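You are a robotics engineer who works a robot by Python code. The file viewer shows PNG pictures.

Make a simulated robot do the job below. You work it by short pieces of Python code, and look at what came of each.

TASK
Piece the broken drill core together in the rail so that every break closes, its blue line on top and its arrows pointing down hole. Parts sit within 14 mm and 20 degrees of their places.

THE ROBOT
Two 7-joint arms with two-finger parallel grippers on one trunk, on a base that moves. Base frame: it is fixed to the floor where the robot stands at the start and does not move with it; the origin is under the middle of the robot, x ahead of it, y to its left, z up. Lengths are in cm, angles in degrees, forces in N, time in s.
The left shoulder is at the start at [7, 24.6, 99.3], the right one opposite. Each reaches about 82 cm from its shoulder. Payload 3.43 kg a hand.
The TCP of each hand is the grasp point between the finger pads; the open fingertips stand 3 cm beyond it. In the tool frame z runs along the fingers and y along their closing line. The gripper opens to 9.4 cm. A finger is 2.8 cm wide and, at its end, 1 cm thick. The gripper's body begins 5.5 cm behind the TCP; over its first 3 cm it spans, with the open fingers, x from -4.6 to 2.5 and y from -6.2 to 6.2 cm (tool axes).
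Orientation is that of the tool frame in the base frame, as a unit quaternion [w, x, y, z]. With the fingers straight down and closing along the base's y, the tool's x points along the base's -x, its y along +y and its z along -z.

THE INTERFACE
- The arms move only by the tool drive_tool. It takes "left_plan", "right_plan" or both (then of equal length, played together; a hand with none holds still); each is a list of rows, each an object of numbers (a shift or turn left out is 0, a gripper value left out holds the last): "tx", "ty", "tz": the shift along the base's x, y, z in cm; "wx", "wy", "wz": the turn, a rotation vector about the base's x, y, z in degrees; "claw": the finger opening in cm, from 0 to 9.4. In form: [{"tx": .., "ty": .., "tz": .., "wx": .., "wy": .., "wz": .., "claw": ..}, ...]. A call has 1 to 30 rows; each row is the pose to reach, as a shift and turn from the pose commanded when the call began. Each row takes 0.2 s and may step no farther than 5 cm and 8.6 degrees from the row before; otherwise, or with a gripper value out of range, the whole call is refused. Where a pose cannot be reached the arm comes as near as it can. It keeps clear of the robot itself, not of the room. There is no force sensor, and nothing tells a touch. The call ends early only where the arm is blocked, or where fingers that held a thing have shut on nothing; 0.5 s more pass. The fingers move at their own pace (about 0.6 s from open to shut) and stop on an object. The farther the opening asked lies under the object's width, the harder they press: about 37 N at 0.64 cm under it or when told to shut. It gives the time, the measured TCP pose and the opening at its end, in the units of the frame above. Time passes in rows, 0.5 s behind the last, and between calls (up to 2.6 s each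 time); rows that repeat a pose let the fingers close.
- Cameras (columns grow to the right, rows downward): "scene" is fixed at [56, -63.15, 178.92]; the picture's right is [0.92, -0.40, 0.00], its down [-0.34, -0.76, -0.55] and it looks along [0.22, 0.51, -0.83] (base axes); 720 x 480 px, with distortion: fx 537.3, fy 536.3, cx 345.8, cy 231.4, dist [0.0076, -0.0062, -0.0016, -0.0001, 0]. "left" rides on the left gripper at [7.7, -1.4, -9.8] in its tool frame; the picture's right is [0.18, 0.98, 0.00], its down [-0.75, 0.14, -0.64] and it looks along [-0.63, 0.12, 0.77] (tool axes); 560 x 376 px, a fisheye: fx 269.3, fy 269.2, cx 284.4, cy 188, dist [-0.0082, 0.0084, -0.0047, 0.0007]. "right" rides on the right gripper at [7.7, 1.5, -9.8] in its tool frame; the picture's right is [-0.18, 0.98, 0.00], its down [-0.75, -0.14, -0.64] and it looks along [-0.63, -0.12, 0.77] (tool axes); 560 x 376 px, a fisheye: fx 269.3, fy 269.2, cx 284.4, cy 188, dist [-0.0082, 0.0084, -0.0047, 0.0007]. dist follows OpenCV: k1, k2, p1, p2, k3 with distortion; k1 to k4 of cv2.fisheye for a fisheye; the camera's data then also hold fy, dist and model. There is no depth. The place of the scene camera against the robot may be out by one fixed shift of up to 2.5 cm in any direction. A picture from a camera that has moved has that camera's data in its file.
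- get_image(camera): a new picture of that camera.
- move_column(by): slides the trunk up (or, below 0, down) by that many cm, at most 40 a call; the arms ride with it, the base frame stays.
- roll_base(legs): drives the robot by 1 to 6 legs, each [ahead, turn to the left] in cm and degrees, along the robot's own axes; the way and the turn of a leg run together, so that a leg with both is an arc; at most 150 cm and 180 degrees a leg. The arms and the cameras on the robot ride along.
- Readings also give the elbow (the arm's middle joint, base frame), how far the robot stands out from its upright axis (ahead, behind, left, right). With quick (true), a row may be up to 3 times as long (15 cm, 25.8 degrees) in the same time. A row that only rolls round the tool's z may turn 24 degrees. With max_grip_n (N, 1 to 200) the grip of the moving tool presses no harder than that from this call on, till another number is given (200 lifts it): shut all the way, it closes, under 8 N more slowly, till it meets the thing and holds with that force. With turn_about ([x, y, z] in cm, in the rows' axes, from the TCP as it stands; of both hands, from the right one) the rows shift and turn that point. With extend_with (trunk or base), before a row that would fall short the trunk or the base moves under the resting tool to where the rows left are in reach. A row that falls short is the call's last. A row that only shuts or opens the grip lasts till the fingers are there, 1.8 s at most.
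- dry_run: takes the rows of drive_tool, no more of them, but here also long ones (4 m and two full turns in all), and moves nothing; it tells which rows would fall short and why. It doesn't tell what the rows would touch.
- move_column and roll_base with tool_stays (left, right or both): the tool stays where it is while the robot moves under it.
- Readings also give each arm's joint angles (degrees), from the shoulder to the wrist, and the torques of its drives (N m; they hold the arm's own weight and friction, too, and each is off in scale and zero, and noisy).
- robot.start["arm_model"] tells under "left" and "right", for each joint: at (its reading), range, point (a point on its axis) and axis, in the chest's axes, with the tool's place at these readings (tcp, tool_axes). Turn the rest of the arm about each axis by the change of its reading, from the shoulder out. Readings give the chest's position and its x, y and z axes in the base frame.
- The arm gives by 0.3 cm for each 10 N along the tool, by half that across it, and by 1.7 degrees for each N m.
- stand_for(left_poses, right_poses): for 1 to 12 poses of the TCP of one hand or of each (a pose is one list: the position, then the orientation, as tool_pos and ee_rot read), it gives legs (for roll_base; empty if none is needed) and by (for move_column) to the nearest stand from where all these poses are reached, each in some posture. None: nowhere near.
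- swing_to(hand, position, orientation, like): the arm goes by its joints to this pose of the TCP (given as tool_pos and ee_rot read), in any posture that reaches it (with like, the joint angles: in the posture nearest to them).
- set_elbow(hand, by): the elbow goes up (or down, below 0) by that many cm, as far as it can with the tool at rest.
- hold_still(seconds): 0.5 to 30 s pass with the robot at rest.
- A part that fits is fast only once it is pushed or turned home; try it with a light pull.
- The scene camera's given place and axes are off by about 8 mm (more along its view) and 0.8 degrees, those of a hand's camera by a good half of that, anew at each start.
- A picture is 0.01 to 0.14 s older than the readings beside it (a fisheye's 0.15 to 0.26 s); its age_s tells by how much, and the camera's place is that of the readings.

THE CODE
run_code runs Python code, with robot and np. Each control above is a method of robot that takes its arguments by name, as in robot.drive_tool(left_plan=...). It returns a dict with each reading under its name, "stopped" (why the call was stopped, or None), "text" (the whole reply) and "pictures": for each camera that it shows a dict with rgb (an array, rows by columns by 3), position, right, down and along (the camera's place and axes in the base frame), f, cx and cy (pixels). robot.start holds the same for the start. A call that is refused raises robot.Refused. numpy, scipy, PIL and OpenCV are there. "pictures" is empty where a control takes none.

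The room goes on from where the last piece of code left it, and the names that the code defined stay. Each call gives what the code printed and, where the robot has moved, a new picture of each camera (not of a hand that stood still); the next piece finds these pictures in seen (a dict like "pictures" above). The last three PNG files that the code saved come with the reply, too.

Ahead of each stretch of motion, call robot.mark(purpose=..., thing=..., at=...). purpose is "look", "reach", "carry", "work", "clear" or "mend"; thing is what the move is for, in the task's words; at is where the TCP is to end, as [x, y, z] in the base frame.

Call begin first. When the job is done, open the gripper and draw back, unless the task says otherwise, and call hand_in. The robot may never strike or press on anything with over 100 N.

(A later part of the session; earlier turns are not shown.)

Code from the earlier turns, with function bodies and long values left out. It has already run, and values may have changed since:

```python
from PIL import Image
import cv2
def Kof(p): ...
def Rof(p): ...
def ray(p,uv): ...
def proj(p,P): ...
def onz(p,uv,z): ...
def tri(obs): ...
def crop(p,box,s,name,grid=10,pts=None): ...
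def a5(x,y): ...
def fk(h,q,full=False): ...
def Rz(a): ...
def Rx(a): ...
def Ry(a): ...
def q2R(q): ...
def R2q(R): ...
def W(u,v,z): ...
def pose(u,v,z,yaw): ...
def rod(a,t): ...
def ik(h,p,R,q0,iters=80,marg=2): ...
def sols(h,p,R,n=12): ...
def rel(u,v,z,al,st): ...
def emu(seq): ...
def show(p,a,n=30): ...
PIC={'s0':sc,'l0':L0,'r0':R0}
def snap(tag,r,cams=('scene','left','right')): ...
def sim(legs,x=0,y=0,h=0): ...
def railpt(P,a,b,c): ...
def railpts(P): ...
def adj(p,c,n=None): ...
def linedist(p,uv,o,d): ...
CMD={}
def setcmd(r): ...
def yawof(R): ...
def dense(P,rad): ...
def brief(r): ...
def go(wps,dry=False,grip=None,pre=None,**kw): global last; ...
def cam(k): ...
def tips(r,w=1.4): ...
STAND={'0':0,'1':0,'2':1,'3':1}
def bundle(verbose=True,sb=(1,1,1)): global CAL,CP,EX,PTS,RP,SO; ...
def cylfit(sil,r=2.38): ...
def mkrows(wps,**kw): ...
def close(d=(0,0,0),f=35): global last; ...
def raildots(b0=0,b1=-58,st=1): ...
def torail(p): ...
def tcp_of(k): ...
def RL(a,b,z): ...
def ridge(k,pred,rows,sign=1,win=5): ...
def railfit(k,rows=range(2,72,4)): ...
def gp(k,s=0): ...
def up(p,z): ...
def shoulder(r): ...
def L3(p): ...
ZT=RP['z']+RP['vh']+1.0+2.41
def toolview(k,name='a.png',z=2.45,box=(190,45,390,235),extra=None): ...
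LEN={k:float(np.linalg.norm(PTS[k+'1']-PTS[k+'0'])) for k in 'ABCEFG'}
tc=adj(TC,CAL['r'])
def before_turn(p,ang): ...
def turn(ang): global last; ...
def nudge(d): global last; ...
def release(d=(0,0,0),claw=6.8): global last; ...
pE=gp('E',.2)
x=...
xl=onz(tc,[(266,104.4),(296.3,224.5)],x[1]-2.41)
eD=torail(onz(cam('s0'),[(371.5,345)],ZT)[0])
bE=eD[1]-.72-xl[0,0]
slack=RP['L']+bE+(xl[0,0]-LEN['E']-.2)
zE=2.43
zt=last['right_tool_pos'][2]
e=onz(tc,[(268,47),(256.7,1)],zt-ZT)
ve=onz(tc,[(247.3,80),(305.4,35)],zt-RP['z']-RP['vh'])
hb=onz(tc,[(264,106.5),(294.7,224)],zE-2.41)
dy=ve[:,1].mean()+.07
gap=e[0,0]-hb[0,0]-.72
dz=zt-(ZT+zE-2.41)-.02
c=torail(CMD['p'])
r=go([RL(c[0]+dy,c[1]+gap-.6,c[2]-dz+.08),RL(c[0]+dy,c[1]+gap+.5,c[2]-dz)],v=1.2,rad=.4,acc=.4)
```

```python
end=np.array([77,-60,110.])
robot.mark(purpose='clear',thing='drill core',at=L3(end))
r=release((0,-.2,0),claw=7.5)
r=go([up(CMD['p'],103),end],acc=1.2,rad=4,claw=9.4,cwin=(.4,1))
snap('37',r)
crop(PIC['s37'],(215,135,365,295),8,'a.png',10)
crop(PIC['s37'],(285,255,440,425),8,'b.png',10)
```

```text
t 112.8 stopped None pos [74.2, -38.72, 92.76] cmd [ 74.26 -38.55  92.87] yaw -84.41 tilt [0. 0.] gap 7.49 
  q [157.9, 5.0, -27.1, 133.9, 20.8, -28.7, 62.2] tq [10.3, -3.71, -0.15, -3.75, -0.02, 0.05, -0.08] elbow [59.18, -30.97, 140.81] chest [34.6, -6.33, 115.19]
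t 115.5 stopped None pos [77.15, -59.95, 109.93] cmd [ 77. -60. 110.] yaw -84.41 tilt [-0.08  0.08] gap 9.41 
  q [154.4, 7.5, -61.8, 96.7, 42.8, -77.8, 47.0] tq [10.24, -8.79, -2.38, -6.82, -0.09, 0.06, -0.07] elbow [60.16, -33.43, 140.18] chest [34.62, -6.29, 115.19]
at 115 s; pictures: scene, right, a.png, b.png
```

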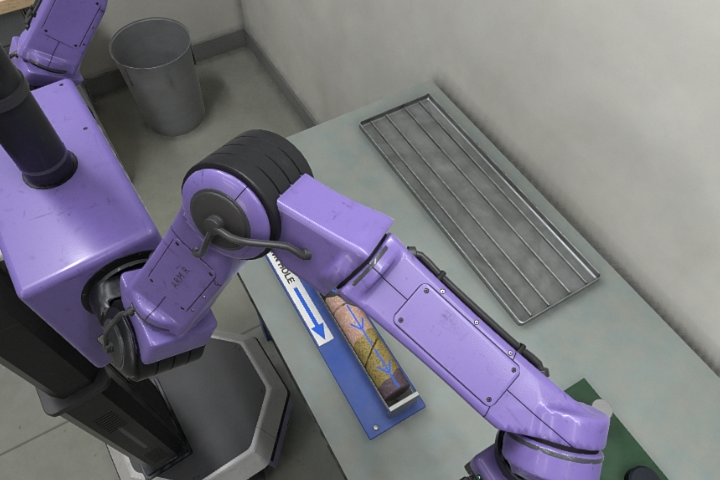

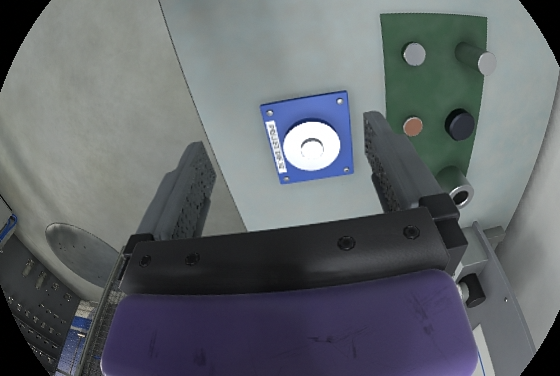

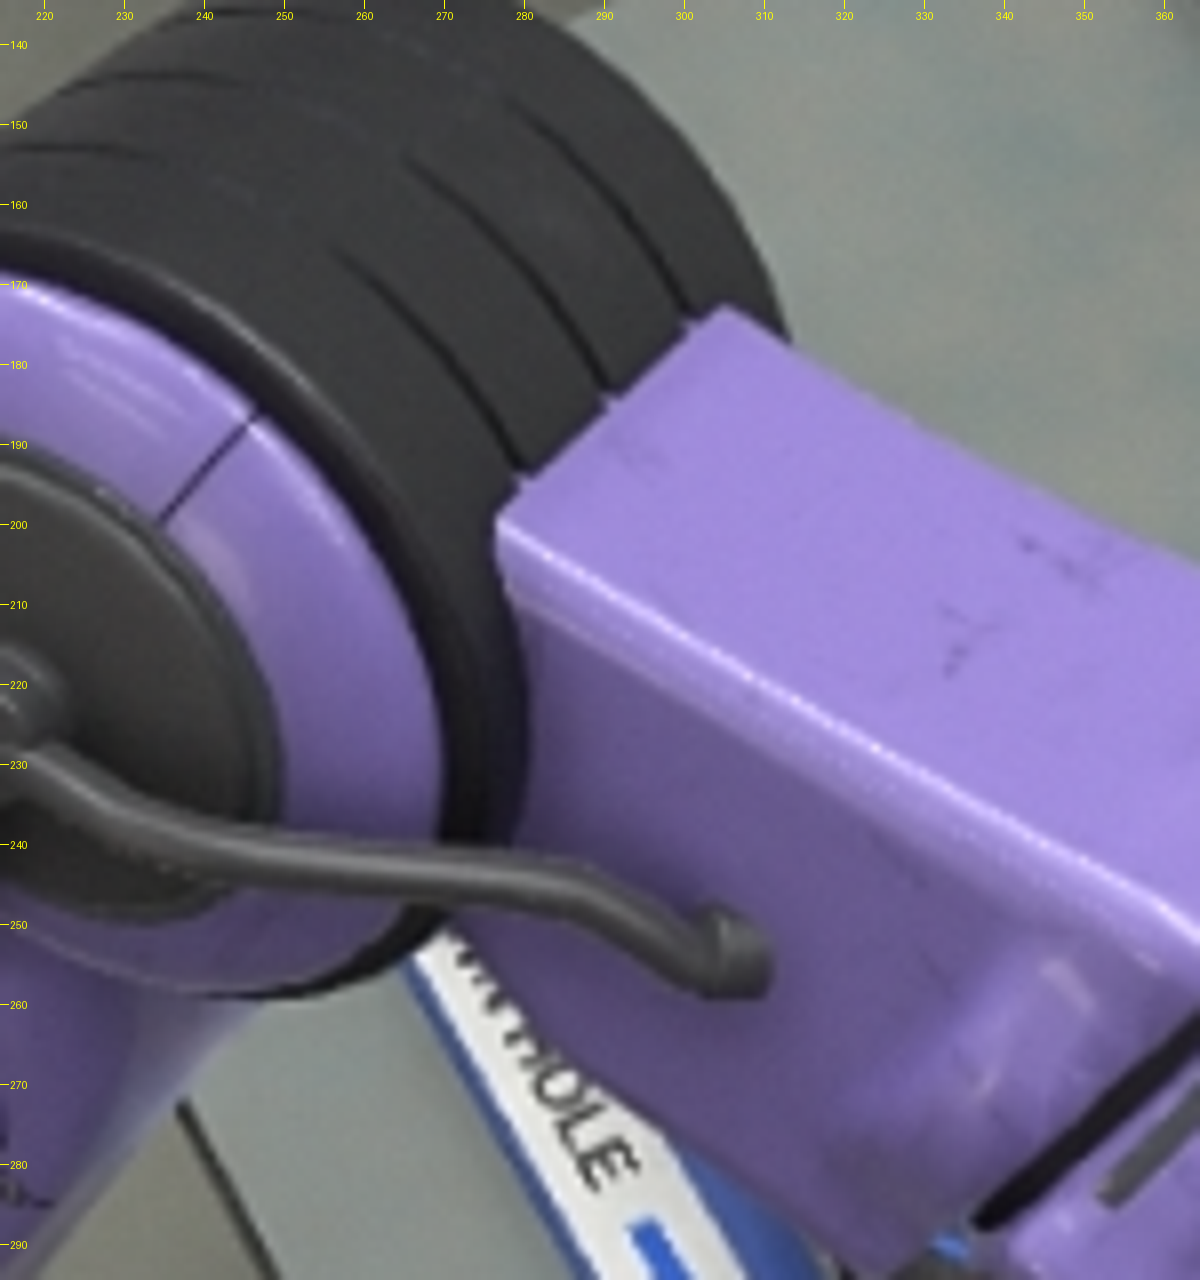

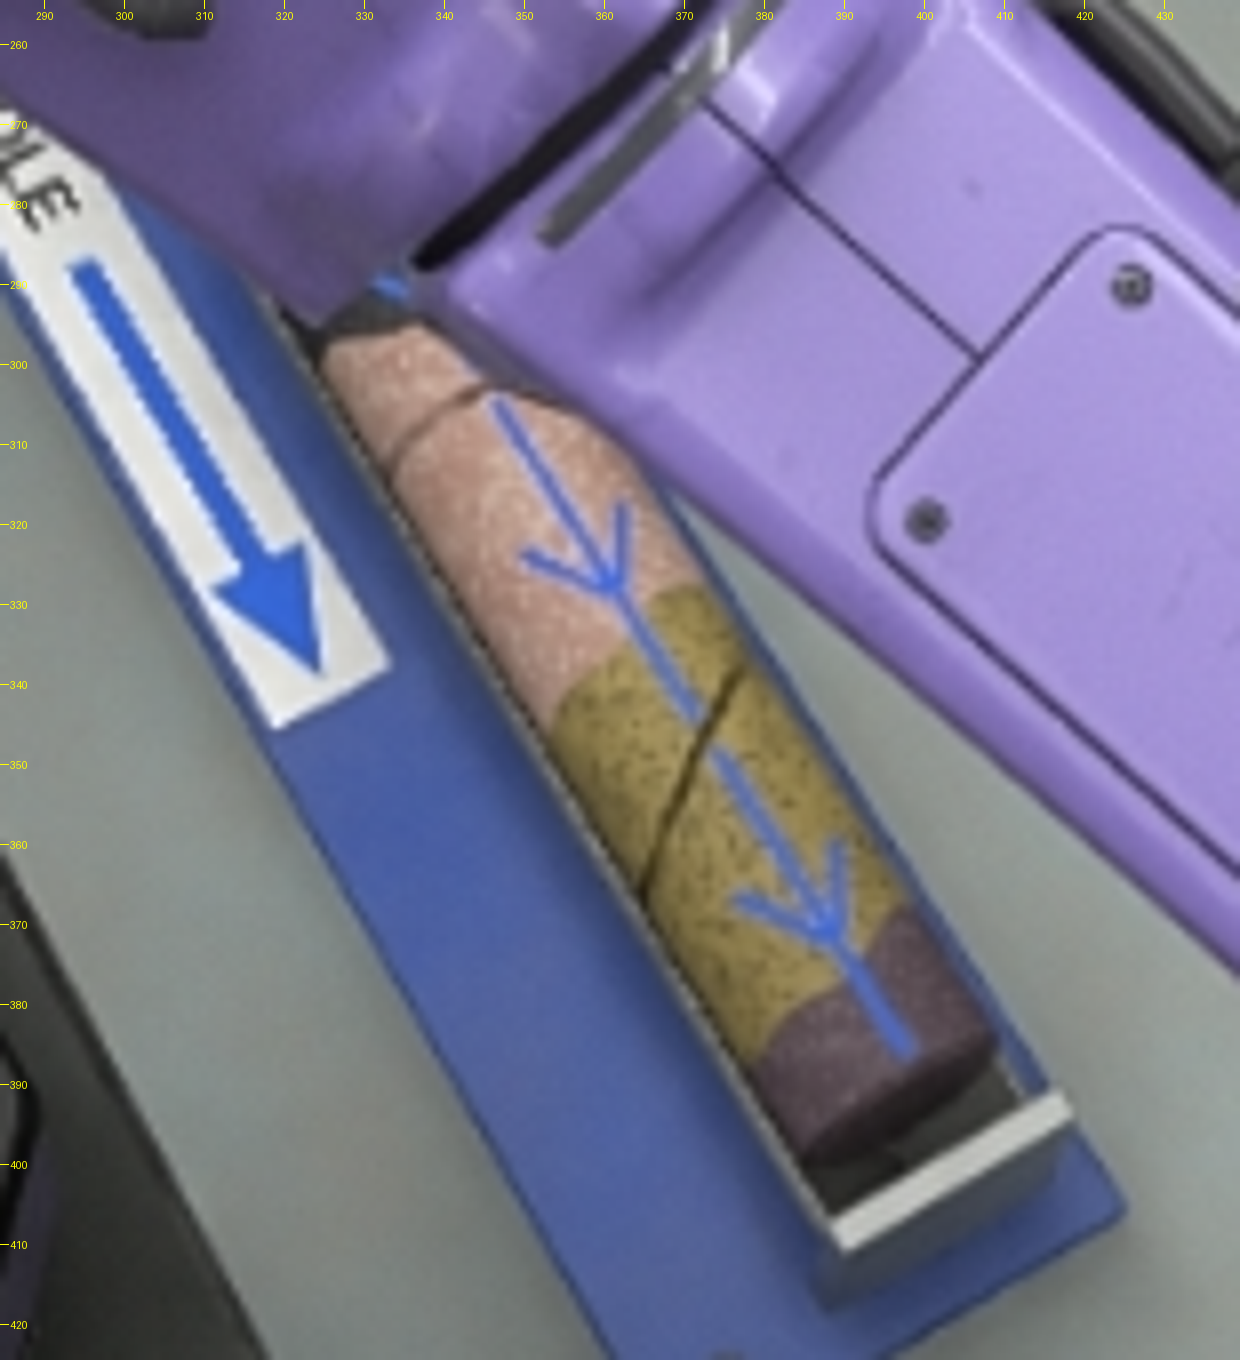

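```python
from scipy.ndimage import map_coordinates
cs=cam('s0'); aa=np.arange(-4,4.01,.05); bb=np.arange(1,-59.5,-.05)
A_,B_=np.meshgrid(aa,bb,indexing='ij'); Z_=np.where(np.abs(A_)<2.4,ZT-2.41+np.sqrt(np.clip(2.41**2-A_**2,0,None)),ZT-2.41)
Pw=np.c_[A_.ravel(),B_.ravel(),Z_.ravel()]@Rz(RP['th']).T+[RP['x'],RP['y'],0]; uv=proj(cs,Pw)
def strip(k): return np.stack([map_coordinates(PIC[k]['rgb'][:,:,c].astype(float),[uv[:,1],uv[:,0]],order=3).reshape(A_.shape) for c in range(3)],-1).clip(0,255)
ks=['s24','s28','s34','s37']; st={k:strip(k) for k in ks}
Image.fromarray(np.vstack([st[k] for k in ks]).astype('uint8')).save('a.png')
for n,k,b in (('C','s34',-1),('F','s28',-8.6),('A','s28',-16.6),('B','s34',-32.3),('G','s34',-34.4),('D','s37',-41.5),('E','s37',-50.6)):
    j=np.argmin(abs(bb-b)); s=st[k][:,j-5:j+5].mean(1); w=np.clip(s[:,2]-s[:,0]-25,0,None)*(abs(aa)<1.2); a=(w@aa)/w.sum()
    print(n,'line off top by %.1f deg'%np.degrees(np.arcsin(a/2.4)))
j=(bb<-40)&(bb>-46.5); i=abs(aa)<1.5
print('shift of D by last press, cm',np.array(cv2.phaseCorrelate(st['s34'][i][:,j].mean(2),st['s37'][i][:,j].mean(2))[0])*.05)
print([torail(q) for q in onz(cs,[(346,304),(371.5,345),(373.7,348.3),(398.3,386.6)],ZT)])
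```

```text
C line off top by 0.3 deg
F line off top by 0.1 deg
A line off top by 0.3 deg
B line off top by 1.5 deg
G line off top by 0.8 deg
D line off top by 0.6 deg
E line off top by 1.0 deg
shift of D by last press, cm [ 0.02 -0.  ]
[array([  0.01, -40.27,  92.83]), array([ -0.03, -48.8 ,  92.83]), array([ -0.01, -49.47,  92.83]), array([  0.06, -56.8 ,  92.83])]
at 115 s; pictures: a.png
```

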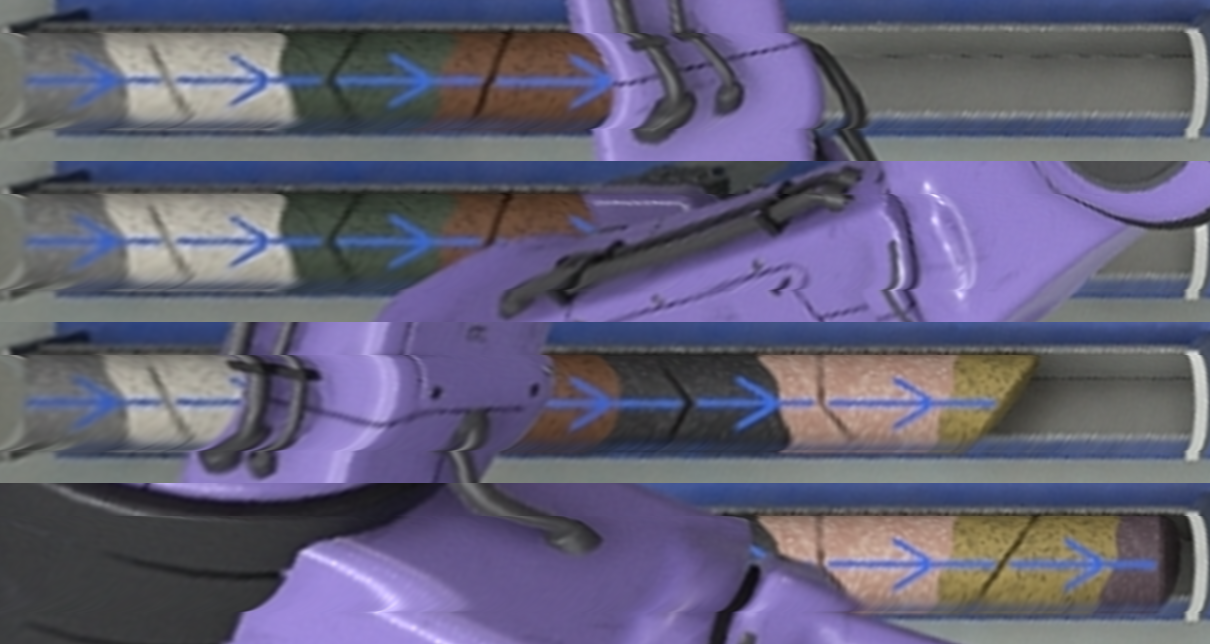

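Request:
hand_in()

```text
Handed in.
```

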